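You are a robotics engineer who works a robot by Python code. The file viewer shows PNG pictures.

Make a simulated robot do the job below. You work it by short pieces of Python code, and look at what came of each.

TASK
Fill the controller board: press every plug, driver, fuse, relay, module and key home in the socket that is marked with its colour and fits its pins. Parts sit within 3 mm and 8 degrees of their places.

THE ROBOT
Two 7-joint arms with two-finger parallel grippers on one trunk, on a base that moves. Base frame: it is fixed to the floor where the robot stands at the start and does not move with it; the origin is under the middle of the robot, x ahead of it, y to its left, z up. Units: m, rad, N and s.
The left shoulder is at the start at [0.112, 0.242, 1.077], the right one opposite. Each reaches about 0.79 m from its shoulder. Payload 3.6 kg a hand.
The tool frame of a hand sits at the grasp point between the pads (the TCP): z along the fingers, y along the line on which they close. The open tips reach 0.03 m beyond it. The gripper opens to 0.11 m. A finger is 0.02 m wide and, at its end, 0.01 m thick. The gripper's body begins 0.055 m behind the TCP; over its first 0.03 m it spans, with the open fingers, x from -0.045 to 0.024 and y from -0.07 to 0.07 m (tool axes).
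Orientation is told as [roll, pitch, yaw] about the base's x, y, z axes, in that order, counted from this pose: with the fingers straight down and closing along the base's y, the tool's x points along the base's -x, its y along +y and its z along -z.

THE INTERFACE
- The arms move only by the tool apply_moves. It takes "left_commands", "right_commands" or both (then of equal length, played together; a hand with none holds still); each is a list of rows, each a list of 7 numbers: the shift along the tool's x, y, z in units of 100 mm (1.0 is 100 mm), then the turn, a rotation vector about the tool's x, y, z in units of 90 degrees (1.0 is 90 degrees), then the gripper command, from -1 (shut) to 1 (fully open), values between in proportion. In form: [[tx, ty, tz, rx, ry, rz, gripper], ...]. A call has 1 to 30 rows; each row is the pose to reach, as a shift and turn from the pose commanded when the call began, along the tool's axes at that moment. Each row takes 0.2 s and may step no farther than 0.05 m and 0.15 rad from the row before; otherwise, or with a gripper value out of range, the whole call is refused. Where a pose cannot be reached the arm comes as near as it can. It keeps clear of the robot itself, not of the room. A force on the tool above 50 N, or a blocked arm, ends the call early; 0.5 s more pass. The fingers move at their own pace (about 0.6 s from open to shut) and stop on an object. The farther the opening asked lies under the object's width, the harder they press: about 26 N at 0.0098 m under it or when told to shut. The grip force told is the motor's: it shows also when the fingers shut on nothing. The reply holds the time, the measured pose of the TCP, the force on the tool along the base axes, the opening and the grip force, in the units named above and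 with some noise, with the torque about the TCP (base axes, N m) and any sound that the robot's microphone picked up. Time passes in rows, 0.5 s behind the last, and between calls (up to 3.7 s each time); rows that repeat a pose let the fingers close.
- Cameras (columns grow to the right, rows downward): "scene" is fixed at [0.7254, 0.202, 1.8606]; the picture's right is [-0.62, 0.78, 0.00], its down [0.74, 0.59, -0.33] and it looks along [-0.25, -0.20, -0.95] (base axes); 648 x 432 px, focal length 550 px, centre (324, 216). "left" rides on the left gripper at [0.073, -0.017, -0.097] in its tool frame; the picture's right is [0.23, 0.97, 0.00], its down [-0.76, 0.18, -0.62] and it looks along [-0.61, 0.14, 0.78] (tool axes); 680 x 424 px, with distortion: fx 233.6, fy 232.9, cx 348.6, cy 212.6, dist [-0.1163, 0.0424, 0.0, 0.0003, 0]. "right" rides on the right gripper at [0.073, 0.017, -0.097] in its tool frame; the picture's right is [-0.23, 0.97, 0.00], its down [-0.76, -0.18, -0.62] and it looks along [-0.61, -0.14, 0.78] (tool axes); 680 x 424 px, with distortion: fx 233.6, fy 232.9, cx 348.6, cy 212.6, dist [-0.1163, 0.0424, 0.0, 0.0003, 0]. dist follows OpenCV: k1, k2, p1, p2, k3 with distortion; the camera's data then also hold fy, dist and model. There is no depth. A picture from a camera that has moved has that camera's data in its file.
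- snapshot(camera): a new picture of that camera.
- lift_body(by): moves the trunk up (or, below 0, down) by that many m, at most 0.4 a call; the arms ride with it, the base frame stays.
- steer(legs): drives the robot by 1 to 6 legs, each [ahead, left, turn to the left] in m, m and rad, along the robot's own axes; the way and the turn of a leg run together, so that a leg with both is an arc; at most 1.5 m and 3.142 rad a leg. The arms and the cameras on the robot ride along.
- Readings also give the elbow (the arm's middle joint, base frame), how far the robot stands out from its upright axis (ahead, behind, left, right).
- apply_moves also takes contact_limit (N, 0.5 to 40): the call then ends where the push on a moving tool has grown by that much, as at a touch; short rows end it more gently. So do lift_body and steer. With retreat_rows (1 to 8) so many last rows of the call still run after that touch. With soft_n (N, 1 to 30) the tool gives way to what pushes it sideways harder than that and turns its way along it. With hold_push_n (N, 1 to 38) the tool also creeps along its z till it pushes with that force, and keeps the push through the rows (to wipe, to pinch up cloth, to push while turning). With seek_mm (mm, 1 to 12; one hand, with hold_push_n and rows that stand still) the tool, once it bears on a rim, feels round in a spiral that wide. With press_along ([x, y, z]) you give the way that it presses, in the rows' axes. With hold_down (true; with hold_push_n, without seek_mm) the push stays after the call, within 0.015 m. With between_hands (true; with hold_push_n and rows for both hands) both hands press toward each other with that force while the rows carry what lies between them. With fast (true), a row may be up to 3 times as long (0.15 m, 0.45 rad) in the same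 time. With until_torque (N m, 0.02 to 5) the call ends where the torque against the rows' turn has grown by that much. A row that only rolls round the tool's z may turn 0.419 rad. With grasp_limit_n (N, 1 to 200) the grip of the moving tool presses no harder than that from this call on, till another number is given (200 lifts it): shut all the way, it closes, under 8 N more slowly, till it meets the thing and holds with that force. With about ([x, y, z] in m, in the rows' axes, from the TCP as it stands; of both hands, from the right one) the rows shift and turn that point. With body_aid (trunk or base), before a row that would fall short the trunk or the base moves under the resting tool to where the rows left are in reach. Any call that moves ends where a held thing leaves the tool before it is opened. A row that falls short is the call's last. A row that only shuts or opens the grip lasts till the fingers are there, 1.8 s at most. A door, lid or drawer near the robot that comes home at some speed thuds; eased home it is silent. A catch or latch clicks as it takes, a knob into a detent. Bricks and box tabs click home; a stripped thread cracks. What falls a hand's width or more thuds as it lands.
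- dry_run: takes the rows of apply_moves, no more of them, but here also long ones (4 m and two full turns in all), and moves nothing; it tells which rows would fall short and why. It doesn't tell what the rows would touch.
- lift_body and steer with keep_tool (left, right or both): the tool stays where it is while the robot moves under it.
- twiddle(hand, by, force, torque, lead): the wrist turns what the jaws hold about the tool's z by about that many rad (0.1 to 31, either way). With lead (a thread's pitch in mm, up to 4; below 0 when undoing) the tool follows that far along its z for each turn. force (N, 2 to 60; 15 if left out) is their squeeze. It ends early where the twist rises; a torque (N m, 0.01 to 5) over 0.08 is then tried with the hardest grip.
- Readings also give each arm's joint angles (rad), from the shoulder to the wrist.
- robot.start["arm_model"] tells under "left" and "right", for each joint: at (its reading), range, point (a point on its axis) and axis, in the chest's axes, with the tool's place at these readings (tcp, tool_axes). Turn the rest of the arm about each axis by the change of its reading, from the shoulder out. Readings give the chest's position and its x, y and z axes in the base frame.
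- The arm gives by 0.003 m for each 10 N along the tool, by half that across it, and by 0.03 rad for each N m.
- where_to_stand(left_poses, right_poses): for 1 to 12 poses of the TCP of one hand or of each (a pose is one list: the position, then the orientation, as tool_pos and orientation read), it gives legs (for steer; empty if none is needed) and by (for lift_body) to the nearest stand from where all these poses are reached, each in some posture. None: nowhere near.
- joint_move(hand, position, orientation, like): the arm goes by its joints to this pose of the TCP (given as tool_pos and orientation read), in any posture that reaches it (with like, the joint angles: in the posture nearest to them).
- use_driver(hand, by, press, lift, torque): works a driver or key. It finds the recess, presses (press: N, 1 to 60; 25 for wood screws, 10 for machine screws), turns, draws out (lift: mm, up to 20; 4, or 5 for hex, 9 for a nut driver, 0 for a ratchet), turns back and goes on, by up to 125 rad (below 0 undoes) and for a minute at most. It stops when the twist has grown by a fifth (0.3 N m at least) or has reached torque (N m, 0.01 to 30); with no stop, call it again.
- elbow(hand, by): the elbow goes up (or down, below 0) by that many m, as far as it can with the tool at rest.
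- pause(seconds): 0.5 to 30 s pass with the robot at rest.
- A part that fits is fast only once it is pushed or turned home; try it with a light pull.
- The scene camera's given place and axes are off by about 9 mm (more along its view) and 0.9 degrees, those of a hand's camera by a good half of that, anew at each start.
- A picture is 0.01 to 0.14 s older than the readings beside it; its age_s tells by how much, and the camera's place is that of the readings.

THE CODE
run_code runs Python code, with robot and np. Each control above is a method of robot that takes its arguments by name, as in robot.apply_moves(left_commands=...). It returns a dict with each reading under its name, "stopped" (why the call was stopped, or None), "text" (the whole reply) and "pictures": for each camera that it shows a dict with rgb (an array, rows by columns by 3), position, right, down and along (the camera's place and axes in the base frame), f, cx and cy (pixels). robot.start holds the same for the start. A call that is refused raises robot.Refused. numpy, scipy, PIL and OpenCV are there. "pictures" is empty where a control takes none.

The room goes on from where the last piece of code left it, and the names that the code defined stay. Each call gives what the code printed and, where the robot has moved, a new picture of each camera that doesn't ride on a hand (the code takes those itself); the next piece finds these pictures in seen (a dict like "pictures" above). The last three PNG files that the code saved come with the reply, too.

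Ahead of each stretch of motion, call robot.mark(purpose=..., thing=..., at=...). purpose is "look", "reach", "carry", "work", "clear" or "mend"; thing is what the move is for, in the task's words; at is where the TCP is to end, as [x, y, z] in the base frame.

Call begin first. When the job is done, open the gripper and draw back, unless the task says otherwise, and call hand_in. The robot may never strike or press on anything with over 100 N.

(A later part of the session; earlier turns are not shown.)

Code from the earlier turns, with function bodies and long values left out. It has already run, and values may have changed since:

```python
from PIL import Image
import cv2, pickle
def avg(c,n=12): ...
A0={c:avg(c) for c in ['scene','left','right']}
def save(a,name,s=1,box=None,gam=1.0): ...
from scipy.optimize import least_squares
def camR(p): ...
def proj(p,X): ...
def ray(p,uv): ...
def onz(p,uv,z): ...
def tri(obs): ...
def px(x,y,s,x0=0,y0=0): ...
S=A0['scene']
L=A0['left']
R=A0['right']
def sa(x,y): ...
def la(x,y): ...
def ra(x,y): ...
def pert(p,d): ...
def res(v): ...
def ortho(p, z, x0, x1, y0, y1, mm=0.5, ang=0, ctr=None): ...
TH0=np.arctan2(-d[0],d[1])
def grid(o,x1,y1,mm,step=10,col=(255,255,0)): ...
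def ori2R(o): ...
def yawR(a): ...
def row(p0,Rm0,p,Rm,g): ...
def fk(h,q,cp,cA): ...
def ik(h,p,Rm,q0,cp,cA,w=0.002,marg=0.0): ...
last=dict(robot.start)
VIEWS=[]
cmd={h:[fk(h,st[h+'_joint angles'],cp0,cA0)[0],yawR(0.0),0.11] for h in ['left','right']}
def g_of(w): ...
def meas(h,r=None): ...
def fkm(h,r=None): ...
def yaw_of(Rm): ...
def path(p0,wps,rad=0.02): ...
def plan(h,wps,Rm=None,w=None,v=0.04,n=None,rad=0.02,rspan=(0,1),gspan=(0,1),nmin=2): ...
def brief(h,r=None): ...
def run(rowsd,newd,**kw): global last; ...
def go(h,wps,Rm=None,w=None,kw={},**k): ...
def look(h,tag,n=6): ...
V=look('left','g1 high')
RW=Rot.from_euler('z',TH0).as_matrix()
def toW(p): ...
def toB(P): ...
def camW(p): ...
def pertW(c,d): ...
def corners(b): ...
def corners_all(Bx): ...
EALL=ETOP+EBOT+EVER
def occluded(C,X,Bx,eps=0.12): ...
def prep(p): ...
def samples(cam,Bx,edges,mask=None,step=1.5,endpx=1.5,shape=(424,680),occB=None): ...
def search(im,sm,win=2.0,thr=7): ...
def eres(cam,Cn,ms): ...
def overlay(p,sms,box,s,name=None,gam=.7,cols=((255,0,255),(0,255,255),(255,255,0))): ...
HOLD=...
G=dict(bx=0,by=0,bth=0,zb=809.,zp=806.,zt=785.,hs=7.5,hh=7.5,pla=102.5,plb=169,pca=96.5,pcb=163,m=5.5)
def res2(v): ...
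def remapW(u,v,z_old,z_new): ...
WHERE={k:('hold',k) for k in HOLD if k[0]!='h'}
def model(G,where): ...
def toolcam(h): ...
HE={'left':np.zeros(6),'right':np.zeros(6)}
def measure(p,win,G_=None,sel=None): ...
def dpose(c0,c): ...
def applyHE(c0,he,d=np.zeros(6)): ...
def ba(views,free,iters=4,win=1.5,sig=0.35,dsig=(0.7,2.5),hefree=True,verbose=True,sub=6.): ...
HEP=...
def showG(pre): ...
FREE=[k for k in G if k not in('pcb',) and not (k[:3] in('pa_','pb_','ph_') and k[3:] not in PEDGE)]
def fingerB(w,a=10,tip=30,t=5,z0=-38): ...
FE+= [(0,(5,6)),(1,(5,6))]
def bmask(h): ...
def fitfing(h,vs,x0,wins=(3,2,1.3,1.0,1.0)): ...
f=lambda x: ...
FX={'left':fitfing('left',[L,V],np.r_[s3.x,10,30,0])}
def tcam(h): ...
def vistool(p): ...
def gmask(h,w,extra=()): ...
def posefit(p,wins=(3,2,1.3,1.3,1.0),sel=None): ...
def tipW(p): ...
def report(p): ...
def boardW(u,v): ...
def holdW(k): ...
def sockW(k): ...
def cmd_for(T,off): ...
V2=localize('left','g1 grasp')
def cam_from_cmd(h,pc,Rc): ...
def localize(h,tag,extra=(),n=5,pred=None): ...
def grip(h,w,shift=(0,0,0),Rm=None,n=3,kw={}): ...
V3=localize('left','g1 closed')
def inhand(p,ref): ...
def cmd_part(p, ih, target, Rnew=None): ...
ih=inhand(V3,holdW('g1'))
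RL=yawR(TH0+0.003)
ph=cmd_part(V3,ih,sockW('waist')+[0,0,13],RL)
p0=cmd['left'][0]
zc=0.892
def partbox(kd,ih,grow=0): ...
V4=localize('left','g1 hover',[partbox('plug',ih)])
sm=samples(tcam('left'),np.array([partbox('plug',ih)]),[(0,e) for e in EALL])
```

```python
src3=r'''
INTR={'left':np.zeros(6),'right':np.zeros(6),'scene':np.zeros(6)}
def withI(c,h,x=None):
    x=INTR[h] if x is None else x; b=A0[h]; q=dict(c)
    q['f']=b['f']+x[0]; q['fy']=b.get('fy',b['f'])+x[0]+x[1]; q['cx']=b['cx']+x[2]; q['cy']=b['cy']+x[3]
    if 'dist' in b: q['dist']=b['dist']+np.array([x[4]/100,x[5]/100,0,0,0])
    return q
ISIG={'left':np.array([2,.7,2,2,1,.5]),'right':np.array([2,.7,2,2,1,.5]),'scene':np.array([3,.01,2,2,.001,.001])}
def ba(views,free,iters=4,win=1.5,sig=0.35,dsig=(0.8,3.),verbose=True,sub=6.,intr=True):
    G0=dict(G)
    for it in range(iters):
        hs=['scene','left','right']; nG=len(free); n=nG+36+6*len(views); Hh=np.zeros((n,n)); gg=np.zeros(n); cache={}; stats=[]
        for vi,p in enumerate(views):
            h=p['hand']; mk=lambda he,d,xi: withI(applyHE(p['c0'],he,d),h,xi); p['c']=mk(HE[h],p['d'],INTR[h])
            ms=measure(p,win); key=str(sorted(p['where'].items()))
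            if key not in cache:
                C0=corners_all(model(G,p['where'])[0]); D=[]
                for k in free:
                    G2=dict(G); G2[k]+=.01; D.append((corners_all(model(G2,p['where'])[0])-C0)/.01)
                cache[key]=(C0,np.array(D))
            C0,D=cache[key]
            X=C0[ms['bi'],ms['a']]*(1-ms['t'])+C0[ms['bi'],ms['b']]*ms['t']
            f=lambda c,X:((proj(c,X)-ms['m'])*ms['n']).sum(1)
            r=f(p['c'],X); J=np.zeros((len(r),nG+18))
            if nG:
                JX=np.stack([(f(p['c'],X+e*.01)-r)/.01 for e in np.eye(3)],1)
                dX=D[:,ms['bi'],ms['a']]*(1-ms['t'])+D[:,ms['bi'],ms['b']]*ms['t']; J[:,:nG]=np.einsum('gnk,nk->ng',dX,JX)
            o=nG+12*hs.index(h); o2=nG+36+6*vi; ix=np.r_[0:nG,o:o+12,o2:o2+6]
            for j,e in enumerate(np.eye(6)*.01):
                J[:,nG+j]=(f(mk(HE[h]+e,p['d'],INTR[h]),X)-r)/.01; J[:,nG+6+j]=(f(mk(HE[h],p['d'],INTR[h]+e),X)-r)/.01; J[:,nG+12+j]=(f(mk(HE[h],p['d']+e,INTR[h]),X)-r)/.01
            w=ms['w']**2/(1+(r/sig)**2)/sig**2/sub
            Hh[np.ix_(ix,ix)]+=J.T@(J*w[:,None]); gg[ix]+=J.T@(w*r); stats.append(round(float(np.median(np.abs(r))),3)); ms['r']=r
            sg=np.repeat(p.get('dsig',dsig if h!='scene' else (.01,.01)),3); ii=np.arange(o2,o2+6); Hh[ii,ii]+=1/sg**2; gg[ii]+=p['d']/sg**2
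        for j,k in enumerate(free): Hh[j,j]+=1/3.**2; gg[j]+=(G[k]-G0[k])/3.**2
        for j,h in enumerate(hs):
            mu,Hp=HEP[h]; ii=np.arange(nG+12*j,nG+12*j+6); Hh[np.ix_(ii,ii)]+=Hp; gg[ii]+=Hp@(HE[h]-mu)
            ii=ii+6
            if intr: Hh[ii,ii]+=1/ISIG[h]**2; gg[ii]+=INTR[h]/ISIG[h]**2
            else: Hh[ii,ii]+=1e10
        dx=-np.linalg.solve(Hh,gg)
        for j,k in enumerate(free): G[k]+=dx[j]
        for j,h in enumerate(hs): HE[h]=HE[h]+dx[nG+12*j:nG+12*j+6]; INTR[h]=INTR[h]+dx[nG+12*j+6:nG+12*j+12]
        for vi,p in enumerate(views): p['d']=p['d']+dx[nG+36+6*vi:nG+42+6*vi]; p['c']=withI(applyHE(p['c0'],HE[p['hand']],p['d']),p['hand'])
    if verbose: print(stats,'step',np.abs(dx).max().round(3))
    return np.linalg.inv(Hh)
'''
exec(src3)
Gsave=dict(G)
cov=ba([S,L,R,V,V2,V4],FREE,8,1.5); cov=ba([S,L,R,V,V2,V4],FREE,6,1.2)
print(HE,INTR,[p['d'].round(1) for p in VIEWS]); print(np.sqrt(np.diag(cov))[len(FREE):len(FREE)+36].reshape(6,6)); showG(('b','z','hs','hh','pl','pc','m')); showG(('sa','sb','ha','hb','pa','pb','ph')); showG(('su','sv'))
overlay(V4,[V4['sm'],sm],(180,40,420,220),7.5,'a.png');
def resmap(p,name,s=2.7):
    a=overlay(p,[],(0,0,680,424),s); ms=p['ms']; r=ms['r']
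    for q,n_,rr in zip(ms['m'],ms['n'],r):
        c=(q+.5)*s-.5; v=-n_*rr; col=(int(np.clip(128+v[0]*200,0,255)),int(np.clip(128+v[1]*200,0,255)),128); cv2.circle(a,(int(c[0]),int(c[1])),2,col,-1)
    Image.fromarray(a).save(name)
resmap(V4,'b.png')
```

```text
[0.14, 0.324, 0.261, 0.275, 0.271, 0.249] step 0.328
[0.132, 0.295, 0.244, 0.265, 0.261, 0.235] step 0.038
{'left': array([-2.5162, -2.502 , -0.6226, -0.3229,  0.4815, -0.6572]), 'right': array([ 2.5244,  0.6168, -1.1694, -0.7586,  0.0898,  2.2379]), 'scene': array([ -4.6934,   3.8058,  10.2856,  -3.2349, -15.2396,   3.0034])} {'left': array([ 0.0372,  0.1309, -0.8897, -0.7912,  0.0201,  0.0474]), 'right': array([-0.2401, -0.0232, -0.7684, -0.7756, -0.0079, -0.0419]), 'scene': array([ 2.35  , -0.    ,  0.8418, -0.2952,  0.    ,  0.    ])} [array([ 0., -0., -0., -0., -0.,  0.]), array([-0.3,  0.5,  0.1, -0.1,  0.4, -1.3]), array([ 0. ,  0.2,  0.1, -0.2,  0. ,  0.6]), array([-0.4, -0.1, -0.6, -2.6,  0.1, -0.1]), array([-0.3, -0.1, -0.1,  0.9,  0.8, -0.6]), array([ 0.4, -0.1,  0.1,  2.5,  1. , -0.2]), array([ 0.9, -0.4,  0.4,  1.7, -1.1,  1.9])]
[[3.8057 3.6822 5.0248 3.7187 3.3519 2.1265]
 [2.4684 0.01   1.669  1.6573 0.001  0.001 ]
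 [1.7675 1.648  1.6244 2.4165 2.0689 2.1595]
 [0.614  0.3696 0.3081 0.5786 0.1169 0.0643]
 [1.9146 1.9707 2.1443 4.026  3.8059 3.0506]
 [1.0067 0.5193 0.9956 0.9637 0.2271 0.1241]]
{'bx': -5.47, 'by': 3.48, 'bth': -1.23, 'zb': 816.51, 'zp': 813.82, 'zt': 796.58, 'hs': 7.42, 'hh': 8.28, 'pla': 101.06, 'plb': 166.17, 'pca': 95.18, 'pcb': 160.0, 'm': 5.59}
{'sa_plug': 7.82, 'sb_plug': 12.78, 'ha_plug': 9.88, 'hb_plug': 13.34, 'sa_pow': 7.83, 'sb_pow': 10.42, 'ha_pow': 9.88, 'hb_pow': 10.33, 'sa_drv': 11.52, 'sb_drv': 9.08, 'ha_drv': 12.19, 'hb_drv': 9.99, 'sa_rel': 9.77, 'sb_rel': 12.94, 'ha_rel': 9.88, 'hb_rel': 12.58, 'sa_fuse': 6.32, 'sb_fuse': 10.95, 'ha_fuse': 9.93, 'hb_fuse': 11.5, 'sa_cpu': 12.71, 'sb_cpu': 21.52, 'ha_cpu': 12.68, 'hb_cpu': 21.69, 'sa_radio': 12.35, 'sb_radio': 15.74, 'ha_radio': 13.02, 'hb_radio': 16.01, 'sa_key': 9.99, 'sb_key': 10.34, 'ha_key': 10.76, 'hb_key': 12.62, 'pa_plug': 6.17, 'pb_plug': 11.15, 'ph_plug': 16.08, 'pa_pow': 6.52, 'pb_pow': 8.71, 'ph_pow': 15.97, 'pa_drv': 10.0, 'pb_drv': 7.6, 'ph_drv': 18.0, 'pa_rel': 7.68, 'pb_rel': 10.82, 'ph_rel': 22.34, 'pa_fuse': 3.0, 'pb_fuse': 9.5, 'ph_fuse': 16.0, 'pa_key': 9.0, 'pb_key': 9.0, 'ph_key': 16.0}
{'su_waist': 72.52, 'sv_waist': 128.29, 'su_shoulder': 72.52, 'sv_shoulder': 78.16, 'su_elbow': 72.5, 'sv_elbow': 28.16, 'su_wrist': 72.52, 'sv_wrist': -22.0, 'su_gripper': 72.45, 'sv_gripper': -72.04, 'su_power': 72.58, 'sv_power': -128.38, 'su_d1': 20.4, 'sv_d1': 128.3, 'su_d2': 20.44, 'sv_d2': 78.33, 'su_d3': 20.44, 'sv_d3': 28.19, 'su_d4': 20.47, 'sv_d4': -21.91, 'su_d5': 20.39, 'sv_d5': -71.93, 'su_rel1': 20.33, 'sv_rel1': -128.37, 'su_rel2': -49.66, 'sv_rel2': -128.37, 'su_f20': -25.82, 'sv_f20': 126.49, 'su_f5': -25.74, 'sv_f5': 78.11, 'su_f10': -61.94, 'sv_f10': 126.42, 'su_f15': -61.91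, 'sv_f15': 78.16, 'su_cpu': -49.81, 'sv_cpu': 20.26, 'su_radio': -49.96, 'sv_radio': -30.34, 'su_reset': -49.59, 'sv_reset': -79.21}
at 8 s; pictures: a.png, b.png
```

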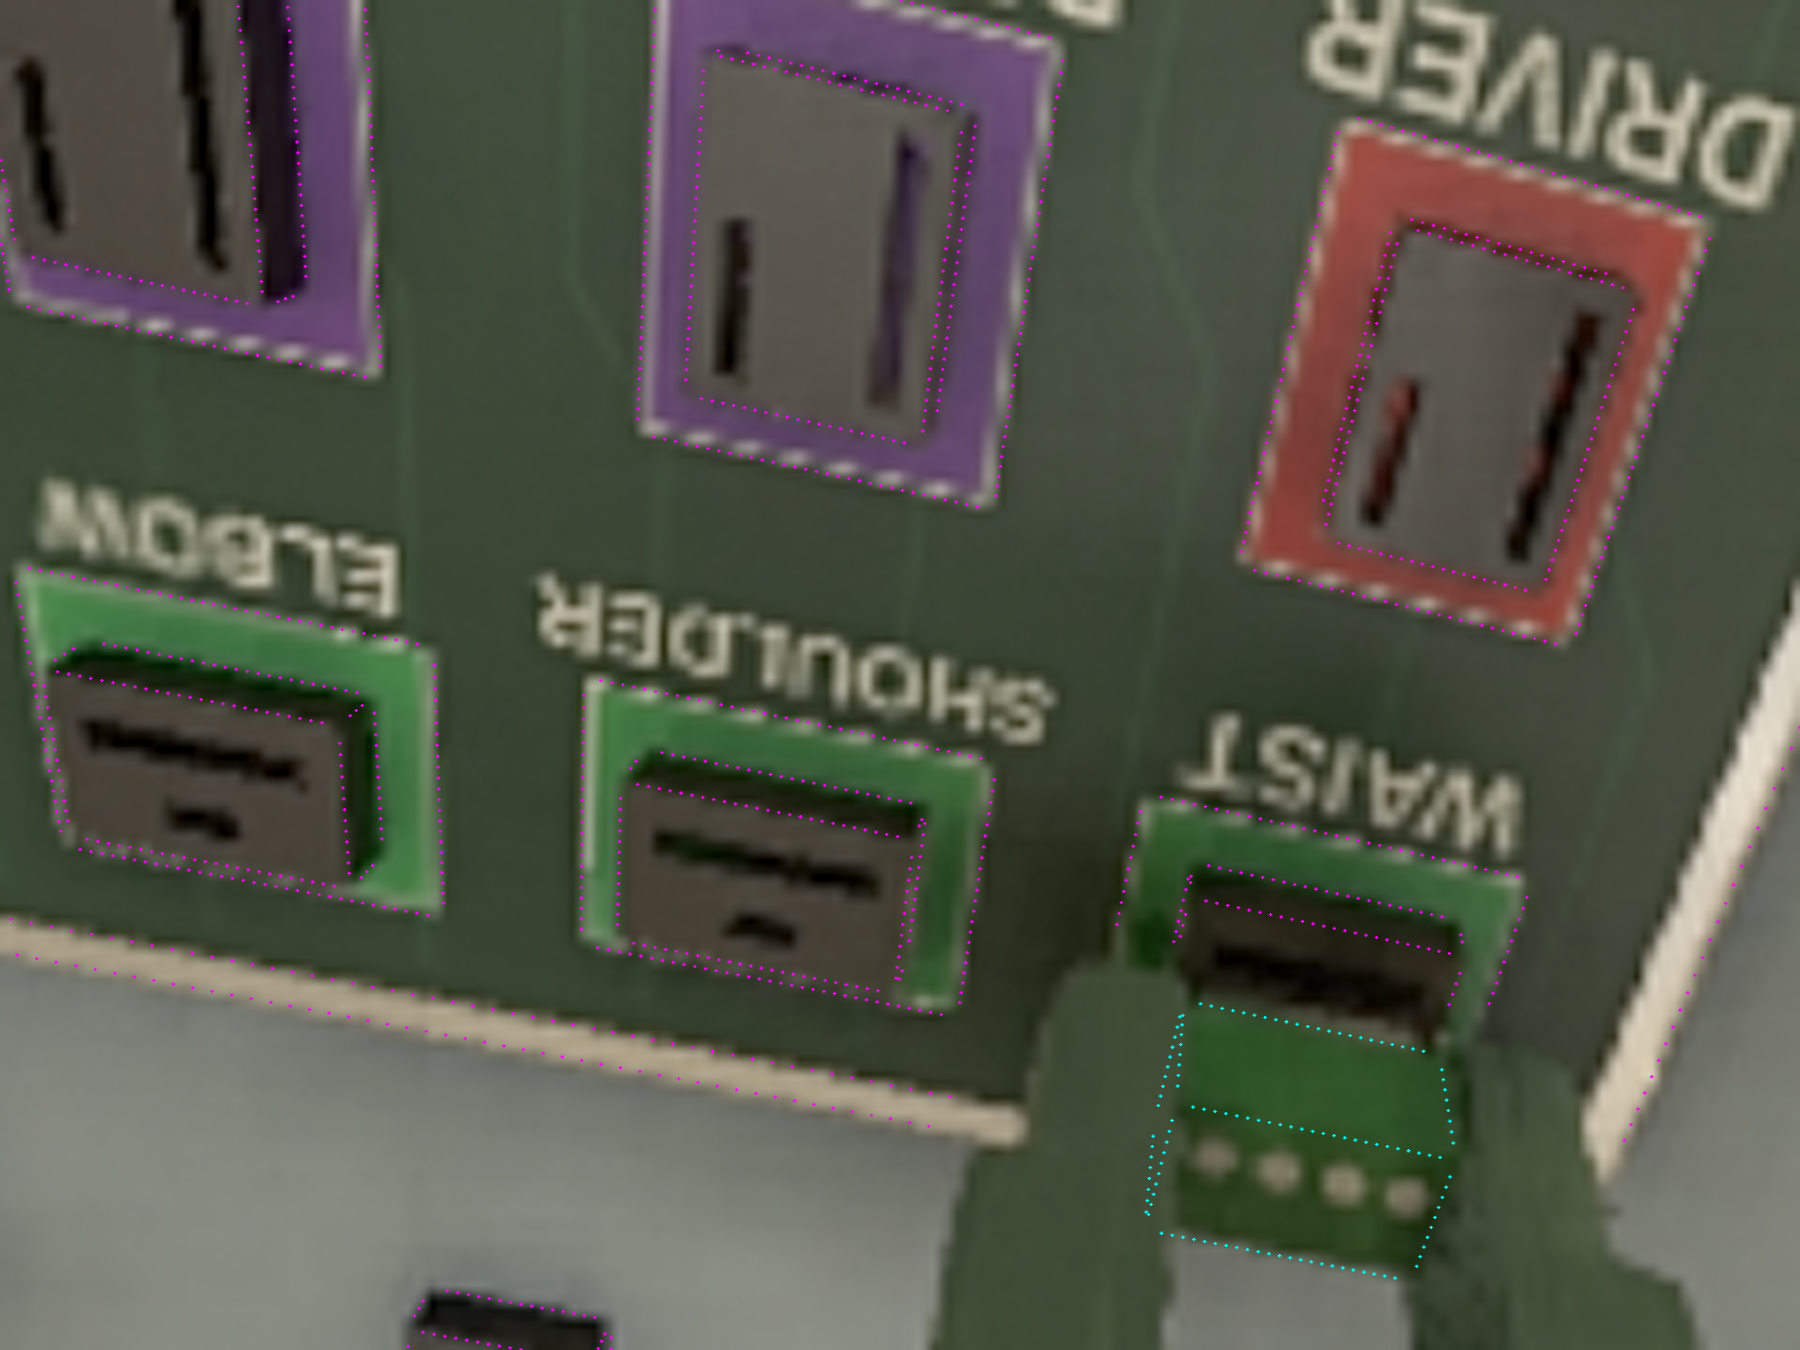

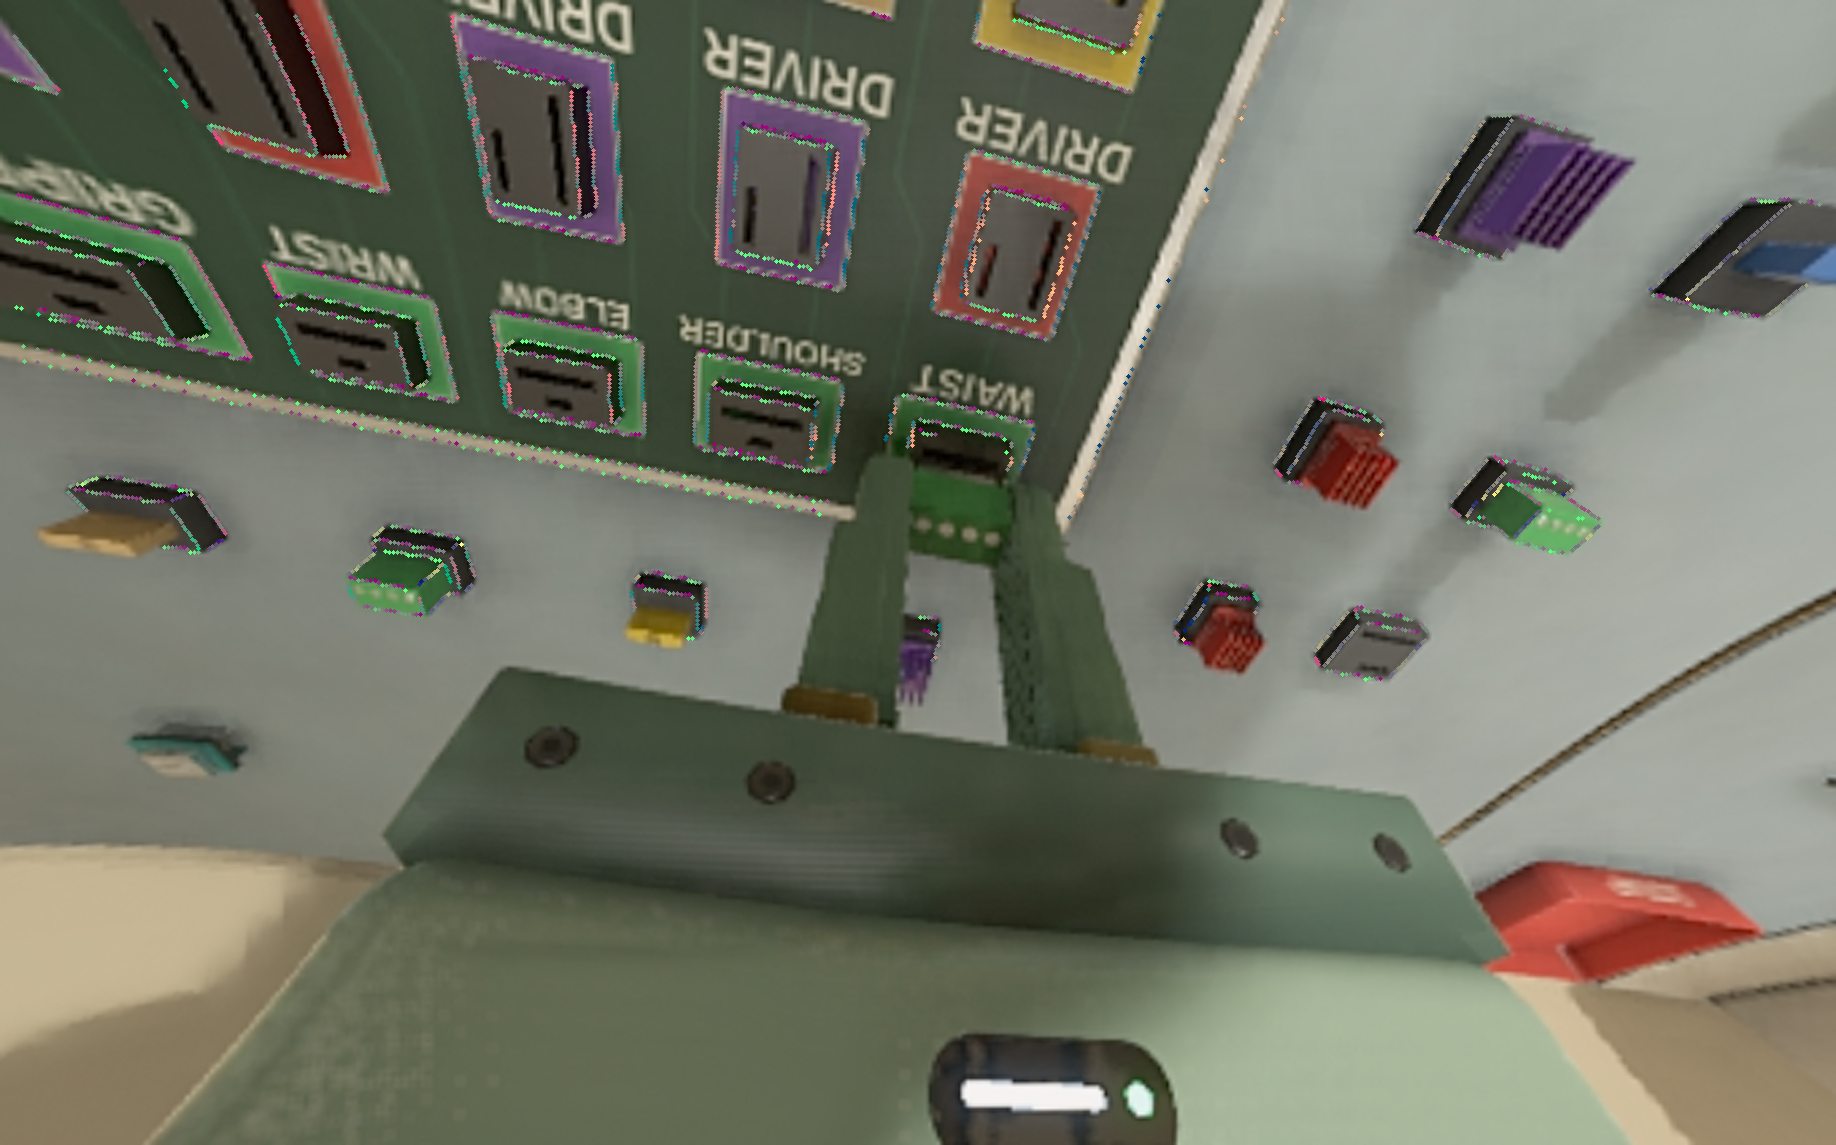

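```python
from scipy.spatial import cKDTree
def declutter(sm,dmin=2.0):
    uv=sm['uv']; eid=sm['bi']*100+sm['a']*10+sm['b']; pr=cKDTree(uv).query_pairs(dmin+.6,output_type='ndarray'); keep=np.ones(len(uv),bool)
    if len(pr):
        i,j=pr.T; bad=(eid[i]!=eid[j])&(np.abs((sm['tg'][i]*sm['tg'][j]).sum(1))>.85)&(np.abs(((uv[i]-uv[j])*sm['n'][i]).sum(1))<dmin)
        keep[i[bad]]=False; keep[j[bad]]=False
    return {k:v[keep] for k,v in sm.items()}
def measure(p,win,G_=None,sel=None):
    Bx,E,N=model(G_ or G,p['where'])
    if sel: E=[e for e in E if sel(N[e[0]])]
    sm=declutter(samples(p['c'],Bx,E,p['mask'],shape=p['rgb'].shape),1.7); p['sm']=sm; p['ms']=search(prep(p),sm,win); p['N']=N; return p['ms']
_toolcam=toolcam
def toolcam(h): return withI(_toolcam(h),h)
ISIG={'left':np.array([1,.3,1,1,.3,.2]),'right':np.array([1,.3,1,1,.3,.2]),'scene':np.array([2,.01,1,1,.001,.001])}
cov=ba([S,L,R,V,V2,V3,V4],FREE,6,1.2)
print(HE,INTR); showG(('b','z','hs','hh','pl','pc','m')); showG(('sa','sb','ha','hb','pa','pb','ph'))
def fitfing(h,vs,x0,wins=(3,2,1.3,1.0,1.0)):
    x=np.array(x0,float)
    for win in wins:
        c=applyHE(toolcam(h),x[:6]); M=[]
        for p in vs:
            w=p['read'][h+'_opening']*1000
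            sm=samples(c,fingerB(w+x[8],x[6],x[7]),FE,bmask(h)); p['fsm']=sm; M.append(search(prep(p),sm,win,9))
        def f(x):
            c=applyHE(toolcam(h),x[:6]); r=np.concatenate([eres(c,corners_all(fingerB(p['read'][h+'_opening']*1000+x[8],x[6],x[7])),m) for p,m in zip(vs,M)])
            r=r/.35; r=np.sign(r)*np.sqrt(np.log1p(r*r))/2
            return np.r_[r,x[:3]/4,(x[3:6]-HE[h][3:])/.7,(x[6]-10)/.7,(x[7]-30)/.3,x[8]/.5]
        s_=least_squares(f,x); x=s_.x
    print(x,s_.cost); return x
FX['left']=fitfing('left',[L,V,V2],FX['left'],(2,1.3,1,1))
for p in(L,V,V2,V3,V4): report(p)
def fitpart(p,kd,ih,yaw=0.,zsig=.15,wins=(2,1.3,1.),edges=None):
    h=p['hand']; c=tcam(h); w=p['read'][h+'_opening']*1000+FX[h][8]; x0=np.r_[ih,yaw]; x=x0.copy()
    def bx(x): b=partbox(kd,x[:3]); b[2]=x[3]/1000; return np.array([b])
    fb=np.array([[0,sg*(w/2+4.7),0,10.5,5.,-60,30.5] for sg in(-1,1)])
    for win in wins:
        sm=declutter(samples(c,bx(x),[(0,e) for e in (edges or EALL)],occB=np.r_[bx(x),fb]),1.7); ms=search(prep(p),sm,win,5)
        s_=least_squares(lambda x:np.r_[eres(c,corners_all(bx(x)),ms)/.35/1.7,(x-x0)/[1,.3,zsig,20]],x,loss='soft_l1'); x=s_.x
    p['psm']=sm; return x
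ih=inhand(V3,holdW('g1')); print('ih',ih,'fit closed',fitpart(V3,'plug',ih),'fit hover',fitpart(V4,'plug',ih))
P_,Rt=vistool(V4); print('part - socket',P_+Rt@ih-sockW('waist'))
```

```text
[0.095, 0.27, 0.197, 0.24, 0.24, 0.239, 0.224] step 0.05
{'left': array([-2.3524, -2.1585, -1.0848, -0.1803,  0.185 , -0.749 ]), 'right': array([ 3.1434,  0.5963, -1.4249, -1.3681,  0.623 ,  2.1432]), 'scene': array([ -6.0286,   3.9058,  12.8681,  -3.3682, -14.8091,   2.8083])} {'left': array([ 0.1944, -0.0054, -0.876 , -0.3753,  0.0608,  0.0631]), 'right': array([-0.0222, -0.0382, -0.387 , -0.5329, -0.068 ,  0.0078]), 'scene': array([ 1.2091, -0.    ,  0.2893, -0.1053,  0.    ,  0.    ])}
{'bx': -5.72, 'by': 3.65, 'bth': -1.11, 'zb': 816.79, 'zp': 814.05, 'zt': 796.67, 'hs': 7.44, 'hh': 8.36, 'pla': 100.96, 'plb': 166.04, 'pca': 95.23, 'pcb': 160.0, 'm': 5.56}
{'sa_plug': 7.82, 'sb_plug': 12.76, 'ha_plug': 9.88, 'hb_plug': 13.24, 'sa_pow': 7.72, 'sb_pow': 10.49, 'ha_pow': 9.99, 'hb_pow': 10.69, 'sa_drv': 11.53, 'sb_drv': 9.1, 'ha_drv': 12.01, 'hb_drv': 9.85, 'sa_rel': 9.75, 'sb_rel': 12.96, 'ha_rel': 9.65, 'hb_rel': 13.0, 'sa_fuse': 6.29, 'sb_fuse': 10.91, 'ha_fuse': 9.7, 'hb_fuse': 11.48, 'sa_cpu': 12.66, 'sb_cpu': 21.53, 'ha_cpu': 12.7, 'hb_cpu': 21.64, 'sa_radio': 12.37, 'sb_radio': 15.7, 'ha_radio': 12.83, 'hb_radio': 15.91, 'sa_key': 10.07, 'sb_key': 10.36, 'ha_key': 10.58, 'hb_key': 11.69, 'pa_plug': 6.15, 'pb_plug': 11.14, 'ph_plug': 16.12, 'pa_pow': 6.5, 'pb_pow': 8.49, 'ph_pow': 16.1, 'pa_drv': 10.0, 'pb_drv': 7.6, 'ph_drv': 18.0, 'pa_rel': 7.55, 'pb_rel': 10.77, 'ph_rel': 22.05, 'pa_fuse': 3.0, 'pb_fuse': 9.5, 'ph_fuse': 16.0, 'pa_key': 9.0, 'pb_key': 9.0, 'ph_key': 16.0}
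[-3.2269 -4.1705 -3.8342 -0.3212  0.7576 -1.3276  9.7374 30.0023  1.1928] 38.96921442705921
start vis pt [-129.24  265.4  1029.77] ori [  -0.2   -1.  -117.5] | vis-cmd [ 3.09  1.56 -0.68] [-0.2 -1.   0.1] | vis-meas [2.04 1.63 0.17] [-0.2  0.  -0.9] | d [-0.2  0.3  0.1 -1.1  0.3 -0.9]
g1 high vis pt [-89.61 240.92 868.73] ori [-0.  -1.9 -1.2] | vis-cmd [ 3.08  1.45 -1.27] [-0.  -1.9 -1.2] | vis-meas [ 1.5   1.23 -2.37] [-0.   0.1  1.5] | d [-0.2 -0.1 -0.5 -2.  -0.5  0. ]
g1 grasp vis pt [-95.07 238.11 812.15] ori [-0.3  0.8 -0.1] | vis-cmd [ 2.56  1.38 -1.14] [-0.3  0.8 -0.1] | vis-meas [ 2.52  2.29 -1.55] [-0.3 -0.2 -0.5] | d [-0.3 -0.2 -0.2  0.7  0.4 -0.5]
g1 closed vis pt [-94.9  238.47 812.35] ori [-0.1  0.8  0.4] | vis-cmd [ 2.73  1.74 -0.94] [-0.1  0.8  0.4] | vis-meas [ 2.54  2.26 -1.45] [-0.1 -0.2  0.1] | d [-0.2  0.1  0.   0.7  0.9 -0.9]
g1 hover vis pt [ 68.79 131.   844.79] ori [-0.1  1.8 -0.1] | vis-cmd [ 3.63  0.95 -0.56] [-0.1  1.8 -3.1] | vis-meas [ 1.38  1.18 -0.92] [-0.1  0.8 -0.5] | d [ 0.8 -0.4  0.5  1.6 -1.1  2.1]
ih [ 0.4683 -0.0919 32.3166] fit closed [ 0.4898  0.1195 32.2965 -0.338 ] fit hover [ 0.5894 -0.0065 32.3336 13.042 ]
part - socket [ 1.4466 -0.8253 13.2367]
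at 8 s; pictures: none, as the robot has not moved
```

```python
ih=np.array([0.52,-0.02,32.32])
pe=cmd_part(V4,ih,sockW('waist')); print(pe)
p0,Rm0,w0=cmd['left']
hs_=[11.5,10,8.7,7.5,6.5,5.5,4.5,3.5,2.5,1.5,.5,-.5,-1.5]
rows=[row(p0,Rm0,pe+[0,0,z/1000],Rm0,g_of(w0)) for z in hs_]
robot.mark(purpose='work',thing='green plug',at=list(pe))
r=run({'left':rows},{'left':[pe+[0,0,-.0015],Rm0,w0]},contact_limit=6)
def pred_meas(p):
    h=p['hand']; prev=[q for q in VIEWS if q['hand']==h][-2]
    pm,Rm=meas(h); pm0,Rm0=meas(h,prev['read']); c=dict(prev['c'])
    P0,Rt0=vistool(prev); dR=RW.T@Rm@Rm0.T@RW; P1=P0+toW(pm)-toW(pm0)
    c['position']=P1+dR@(c['position']-P0); c['R']=dR@c['R']; return c
V5=localize('left','g1 touch',[partbox('plug',ih)],pred=pred_meas)
x=fitpart(V5,'plug',ih); P_,Rt=vistool(V5); print(x,'part - socket',P_+Rt@x[:3]-sockW('waist'))
overlay(V5,[V5['sm'],V5['psm']],(280,120,420,240),12,'a.png');
```

```text
[0.6011 0.1414 0.8571]
t 10.8 left cmd [0.6011 0.1414 0.8556] meas [0.6012 0.1426 0.8632] fk [0.6016 0.1415 0.8624] ori [-0.001, 0.006, 0.12] F [-2.6, 0.9, -2.0] T [-0.02, 0.05, 0.02] open 0.0214 grip 25.6 stop stopped in row 10 (left hand): the force on the tool changed by as much as was asked; the commanded pose now lies on the row's line, as far along as the tool got
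    ["left joints allow a turn about the tool's z of: [5.061, -1.92]", "stopped in row 10 (left hand): the force on the tool changed by as much as was asked; the commanded pose now lies on the row's line, as far along as the tool got"]
fit (2318, 0.2291046150288129) g1 touch vis pt [ 67.73 131.65 836.03] ori [1.7 4.2 0.4] | vis-cmd [3.97 0.84 5.41] [ 1.7  4.2 -2.6] | vis-meas [ 3.92 -0.27 -2.17] [ 2.7 -1.8 -2. ] | d [ 1.4 -0.8  6.6  3.6  1.   3.1]
[ 1.0049 -0.0193 32.2594 13.8718] part - socket [-0.1679 -0.0897  4.542 ]
at 11 s; pictures: scene, a.png
```

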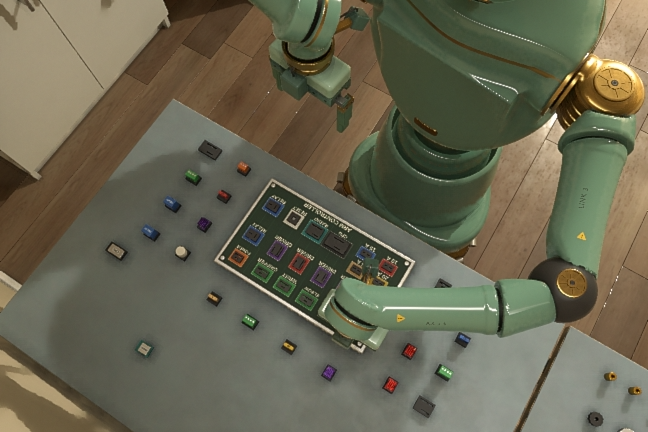

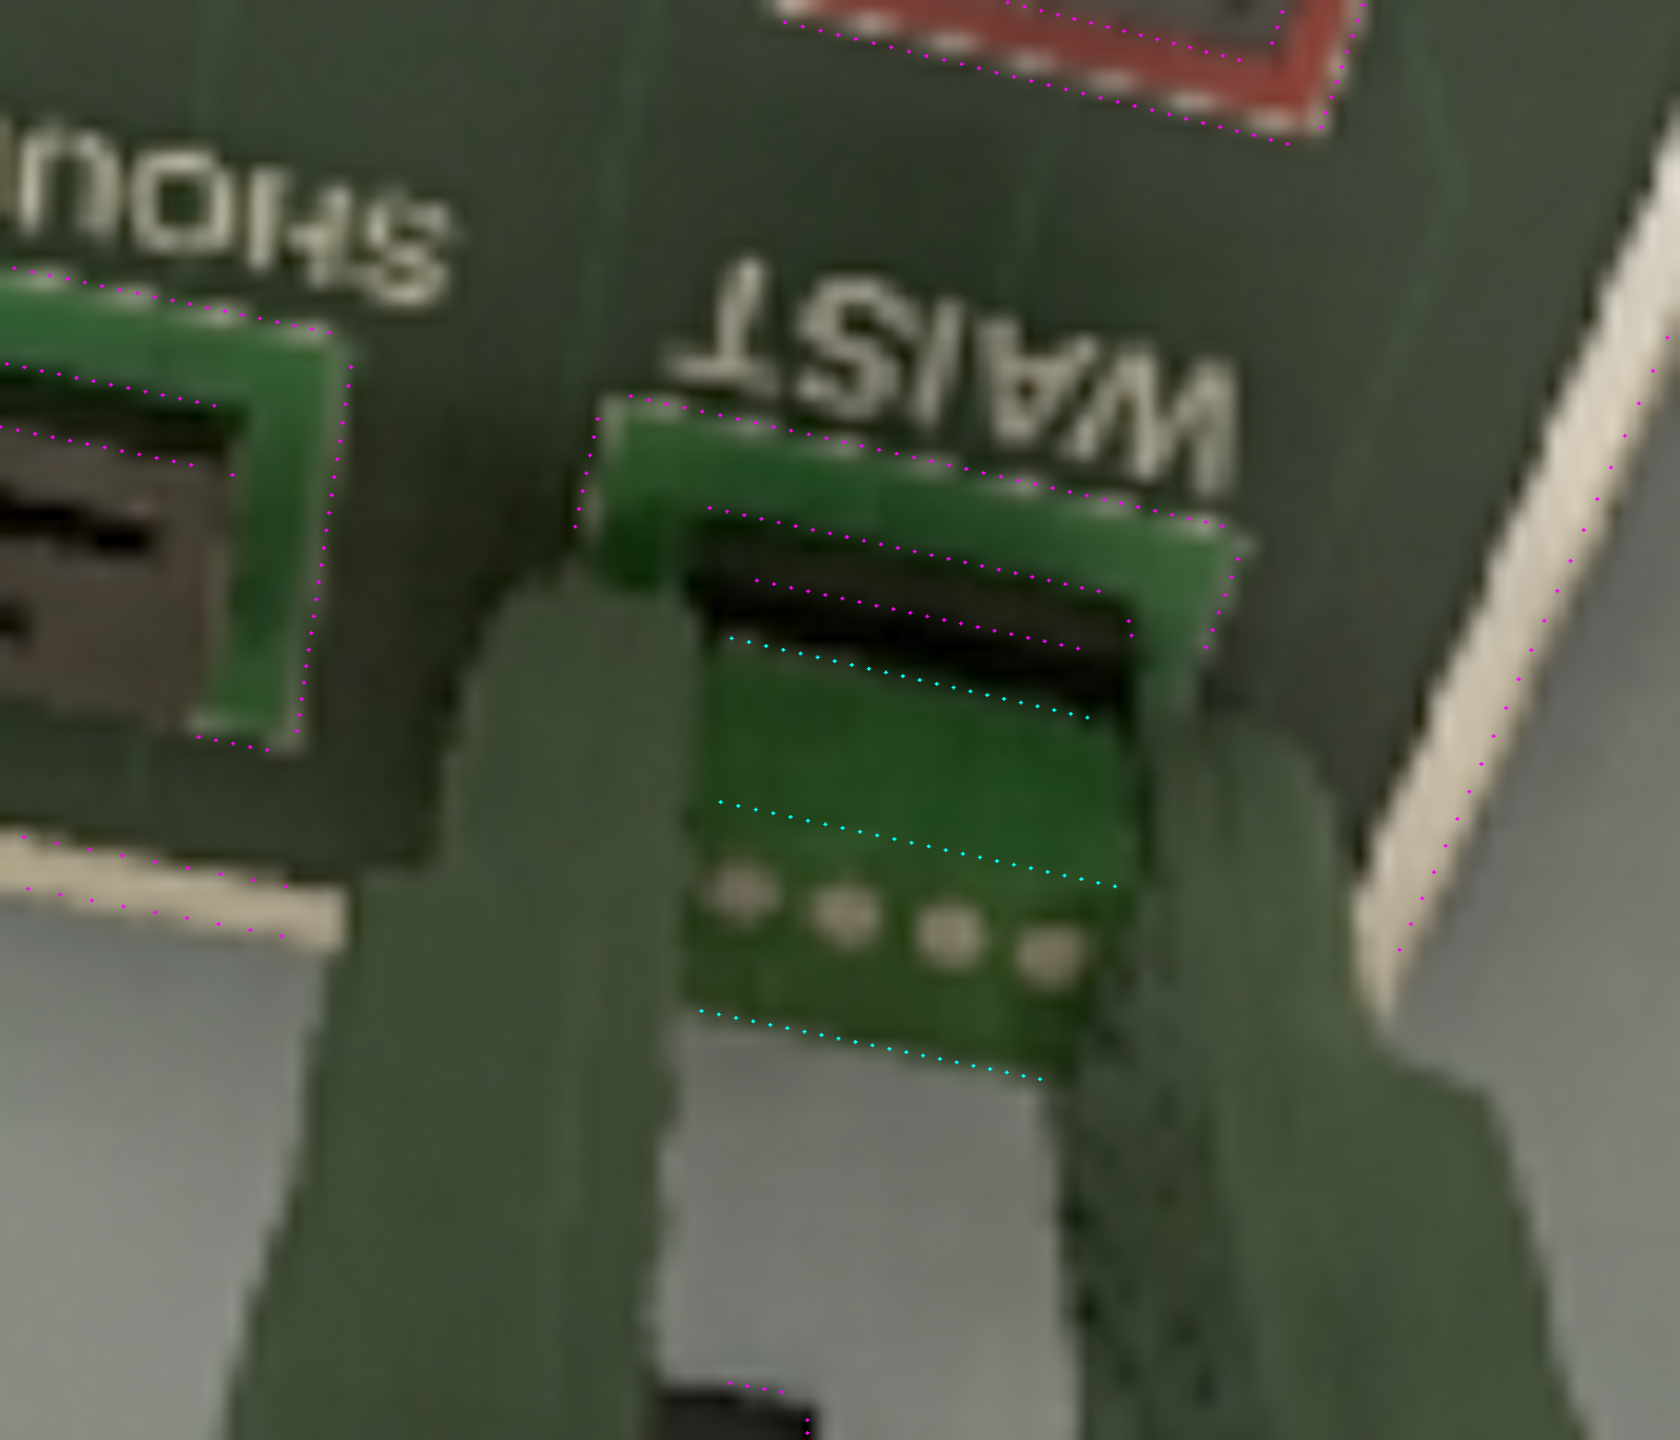

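```python
cmd['left'][0]=pe+[0,0,.005]
p0,Rm0,w0=cmd['left']
robot.mark(purpose='work',thing='green plug',at=list(pe))
rows=[row(p0,Rm0,p0+[-.0003,0,0],Rm0,g_of(w0))]*6
r=run({'left':rows},{'left':[p0+[-.0003,0,0],Rm0,w0]},hold_push_n=18)
V6=localize('left','g1 pressed',[partbox('plug',ih)],pred=pred_meas)
x=fitpart(V6,'plug',ih,zsig=.5); P_,Rt=vistool(V6); print(x,'part - socket',P_+Rt@x[:3]-sockW('waist'),P_+Rt@ih-sockW('waist'))
overlay(V6,[V6['sm'],V6['psm']],(280,120,420,240),12,'a.png');
```

```text
t 12.2 left cmd [0.6008 0.1414 0.8621] meas [0.6029 0.1416 0.8587] fk [0.602  0.1421 0.8579] ori [-0.001, -0.004, 0.119] F [0.8, 1.9, 17.5] T [0.11, 0.08, 0.03] open 0.0214 grip 25.8 stop None
    ["left joints allow a turn about the tool's z of: [5.061, -1.92]", 'heard: snap']
fit (2917, 0.20767000821968779) g1 pressed vis pt [ 67.83 131.55 831.5 ] ori [-0.7 -3.   0.7] | vis-cmd [ 4.36  0.71 -5.62] [-0.7 -3.  -2.3] | vis-meas [ 2.2   0.83 -2.21] [ 0.3  1.  -0.7] | d [ 1.  -0.6 -4.9 -2.9 -1.9  0.4]
[ 0.5878 -0.02   32.4024  5.1228] part - socket [ 0.4005 -0.2095 -0.1416] [ 0.4681 -0.2095 -0.0589]
at 12 s; pictures: scene, a.png
```

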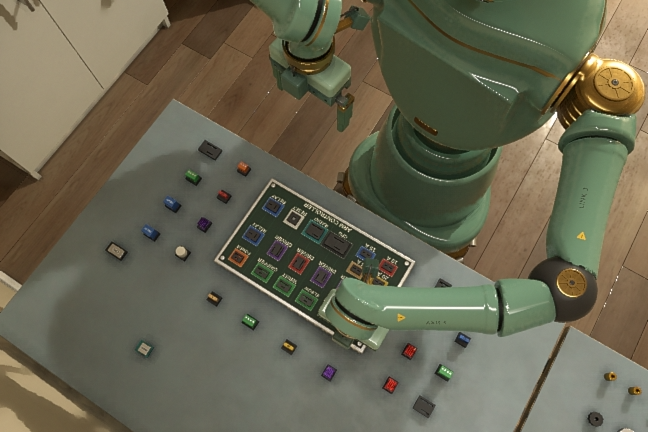

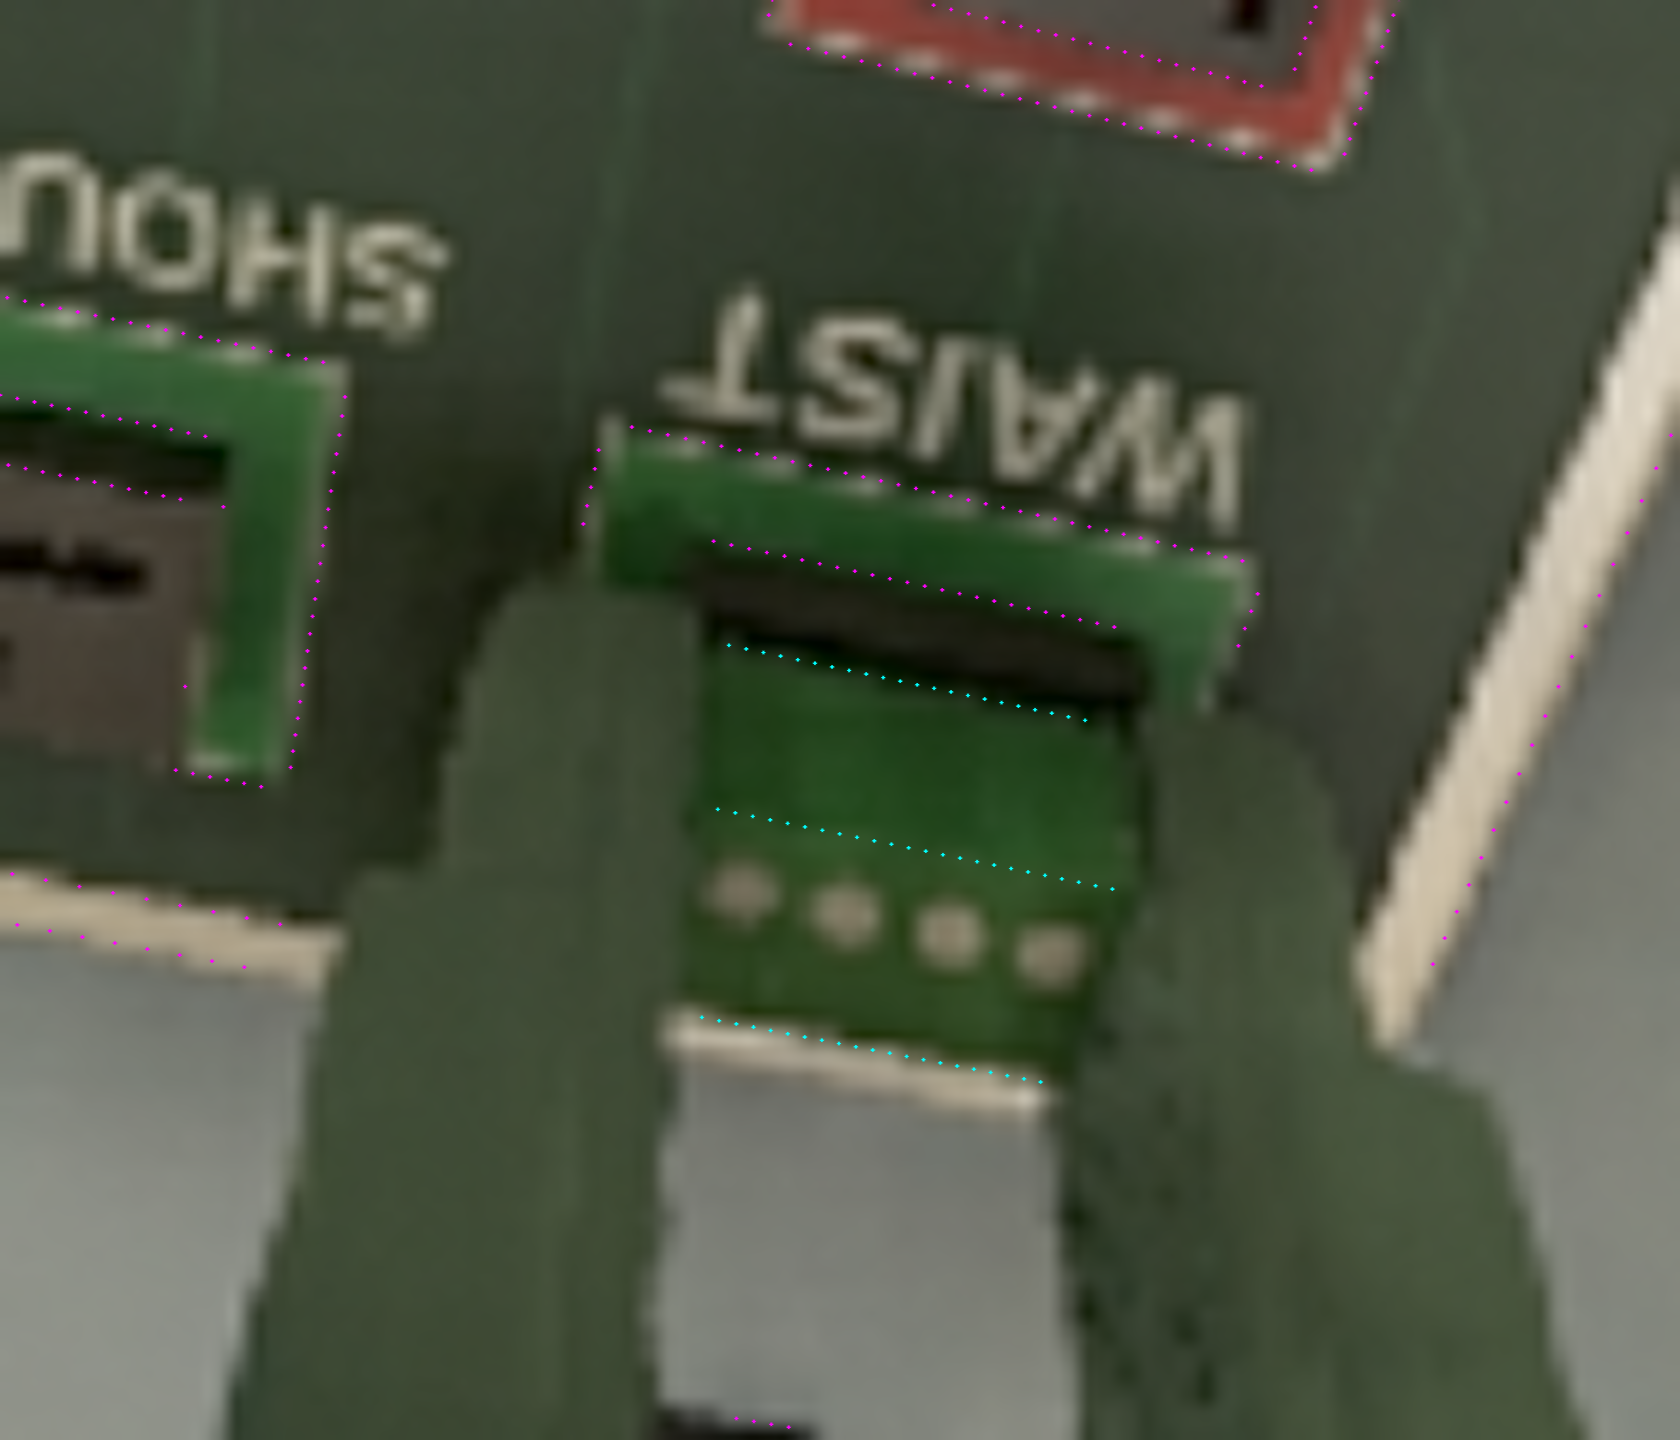

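```python
print(r['text'][:400])
r=robot.pause(seconds=0.5); last=r; brief('left')
```

```text
t: 12.2
left_tool_pos: [0.6029, 0.1416, 0.8587]
left_orientation: [-0.001, -0.004, 0.119]
left_contact_force: [0.8, 1.9, 17.5]
left_mean force: [1.22, 1.35, 14.12]
left_ft_torque: [0.11, 0.08, 0.03]
left_opening: 0.0214
left_grip_force: 25.8
left_joint angles: [1.808, 0.454, -1.632, 1.37, 2.129, -1.808, 1.604]
left_elbow: [0.4032, 0.3513, 1.0688]
right_tool_pos: [0.396, -0.1063, 1.1063]
right_orie
t 12.7 left cmd [0.6008 0.1414 0.8621] meas [0.6029 0.1416 0.8587] fk [0.602  0.1421 0.8579] ori [-0.001, -0.004, 0.119] F [1.0, 2.5, 17.1] T [0.12, 0.08, 0.01] open 0.0214 grip 25.6 stop None
at 13 s; pictures: scene
```

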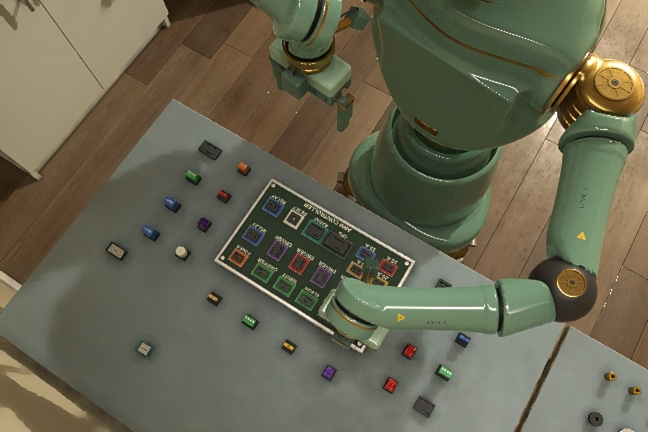

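```python
NAME={'plug':'green plug','pow':'orange power plug','drv':'driver','fuse':'fuse','rel':'relay','key':'reset key','cpu':'CPU module','radio':'radio module'}
cmd['left'][0]=np.array([pe[0]-.0003,pe[1],pe[2]-.0052])
OFF={'left':V2['off'].copy()}
def release_rows(h,wrel,fz):
    p0,Rm0,w0=cmd[h]; up=max(0,fz-2.5)*0.0003; p1=p0+[0,0,up]
    return [row(p0,Rm0,p0+[0,0,up*.75],Rm0,g_of(w0)),row(p0,Rm0,p1,Rm0,g_of(w0)),row(p0,Rm0,p1,Rm0,g_of(wrel))],p1
def chain(h,pre,p1,w1,wps,Rm,w,**k):
    p0,Rm0,w0=cmd[h]; cmd[h]=[p1,Rm0,w1]; rows,new=plan(h,wps,Rm,w,**k); cmd[h]=[p0,Rm0,w0]
    sh=Rm0.T@(p1-p0)/0.1
    return pre+[list(np.array(q[:3])+sh)+list(q[3:]) for q in rows],new
def next_part(h,k,T,Rm,wopen,wrel,zc=0.888,off=None,v=0.04,rspan=(.2,.8)):
    off=OFF[h] if off is None else off; pg=cmd_for(T,off)
    pre,p1=release_rows(h,wrel,last[h+'_contact_force'][2])
    robot.mark(purpose='clear',thing='placed part',at=[float(p1[0]),float(p1[1]),zc])
    rows,new=chain(h,pre,p1,wrel,[[p1[0],p1[1],zc],[pg[0],pg[1],zc],pg],Rm,wopen,v=v,rad=.015,rspan=rspan,gspan=(.25,.6))
    robot.mark(purpose='reach',thing=NAME[HOLD[k][0]] if k in HOLD else NAME[k],at=[float(x) for x in pg])
    return run({h:rows},{h:new})
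WHERE['g1']=('sock','waist')
next_part('left','g2',holdW('g2')+[0,0,9],yawR(TH0),0.034,0.032)
def pred_off(p):
    h=p['hand']; return applyHE(p['c0'],HE[h],np.r_[DREF[h][:3],0,0,0])
DREF={'left':V2['d'].copy()}
V7=localize('left','g2 grasp',pred=pred_meas)
print(tipW(V7)-holdW('g2'))
overlay(V7,[V7['sm']],(130,110,480,300),5,'a.png');
```

```text
t 16.3 left cmd [0.4193 0.3028 0.8402] meas [0.4216 0.3028 0.837 ] fk [0.4206 0.3026 0.8381] ori [0.001, -0.001, 0.12] F [-0.9, -0.3, -0.4] T [-0.03, 0.02, -0.02] open 0.0341 grip 0.0 stop None
    ["left joints allow a turn about the tool's z of: [4.712, -1.396]"]
fit (1446, 0.21629620563959812) g2 grasp vis pt [-93.66 314.51 810.08] ori [0.  0.9 0.3] | vis-cmd [ 4.21  2.16 -5.1 ] [0.  0.9 0.3] | vis-meas [ 1.91  2.37 -1.92] [-1.   1.9 -2. ] | d [ 1.3  0.5 -4.1  0.8  1.  -0.7]
[1.6514 0.7763 5.0378]
at 16 s; pictures: scene, a.png
```

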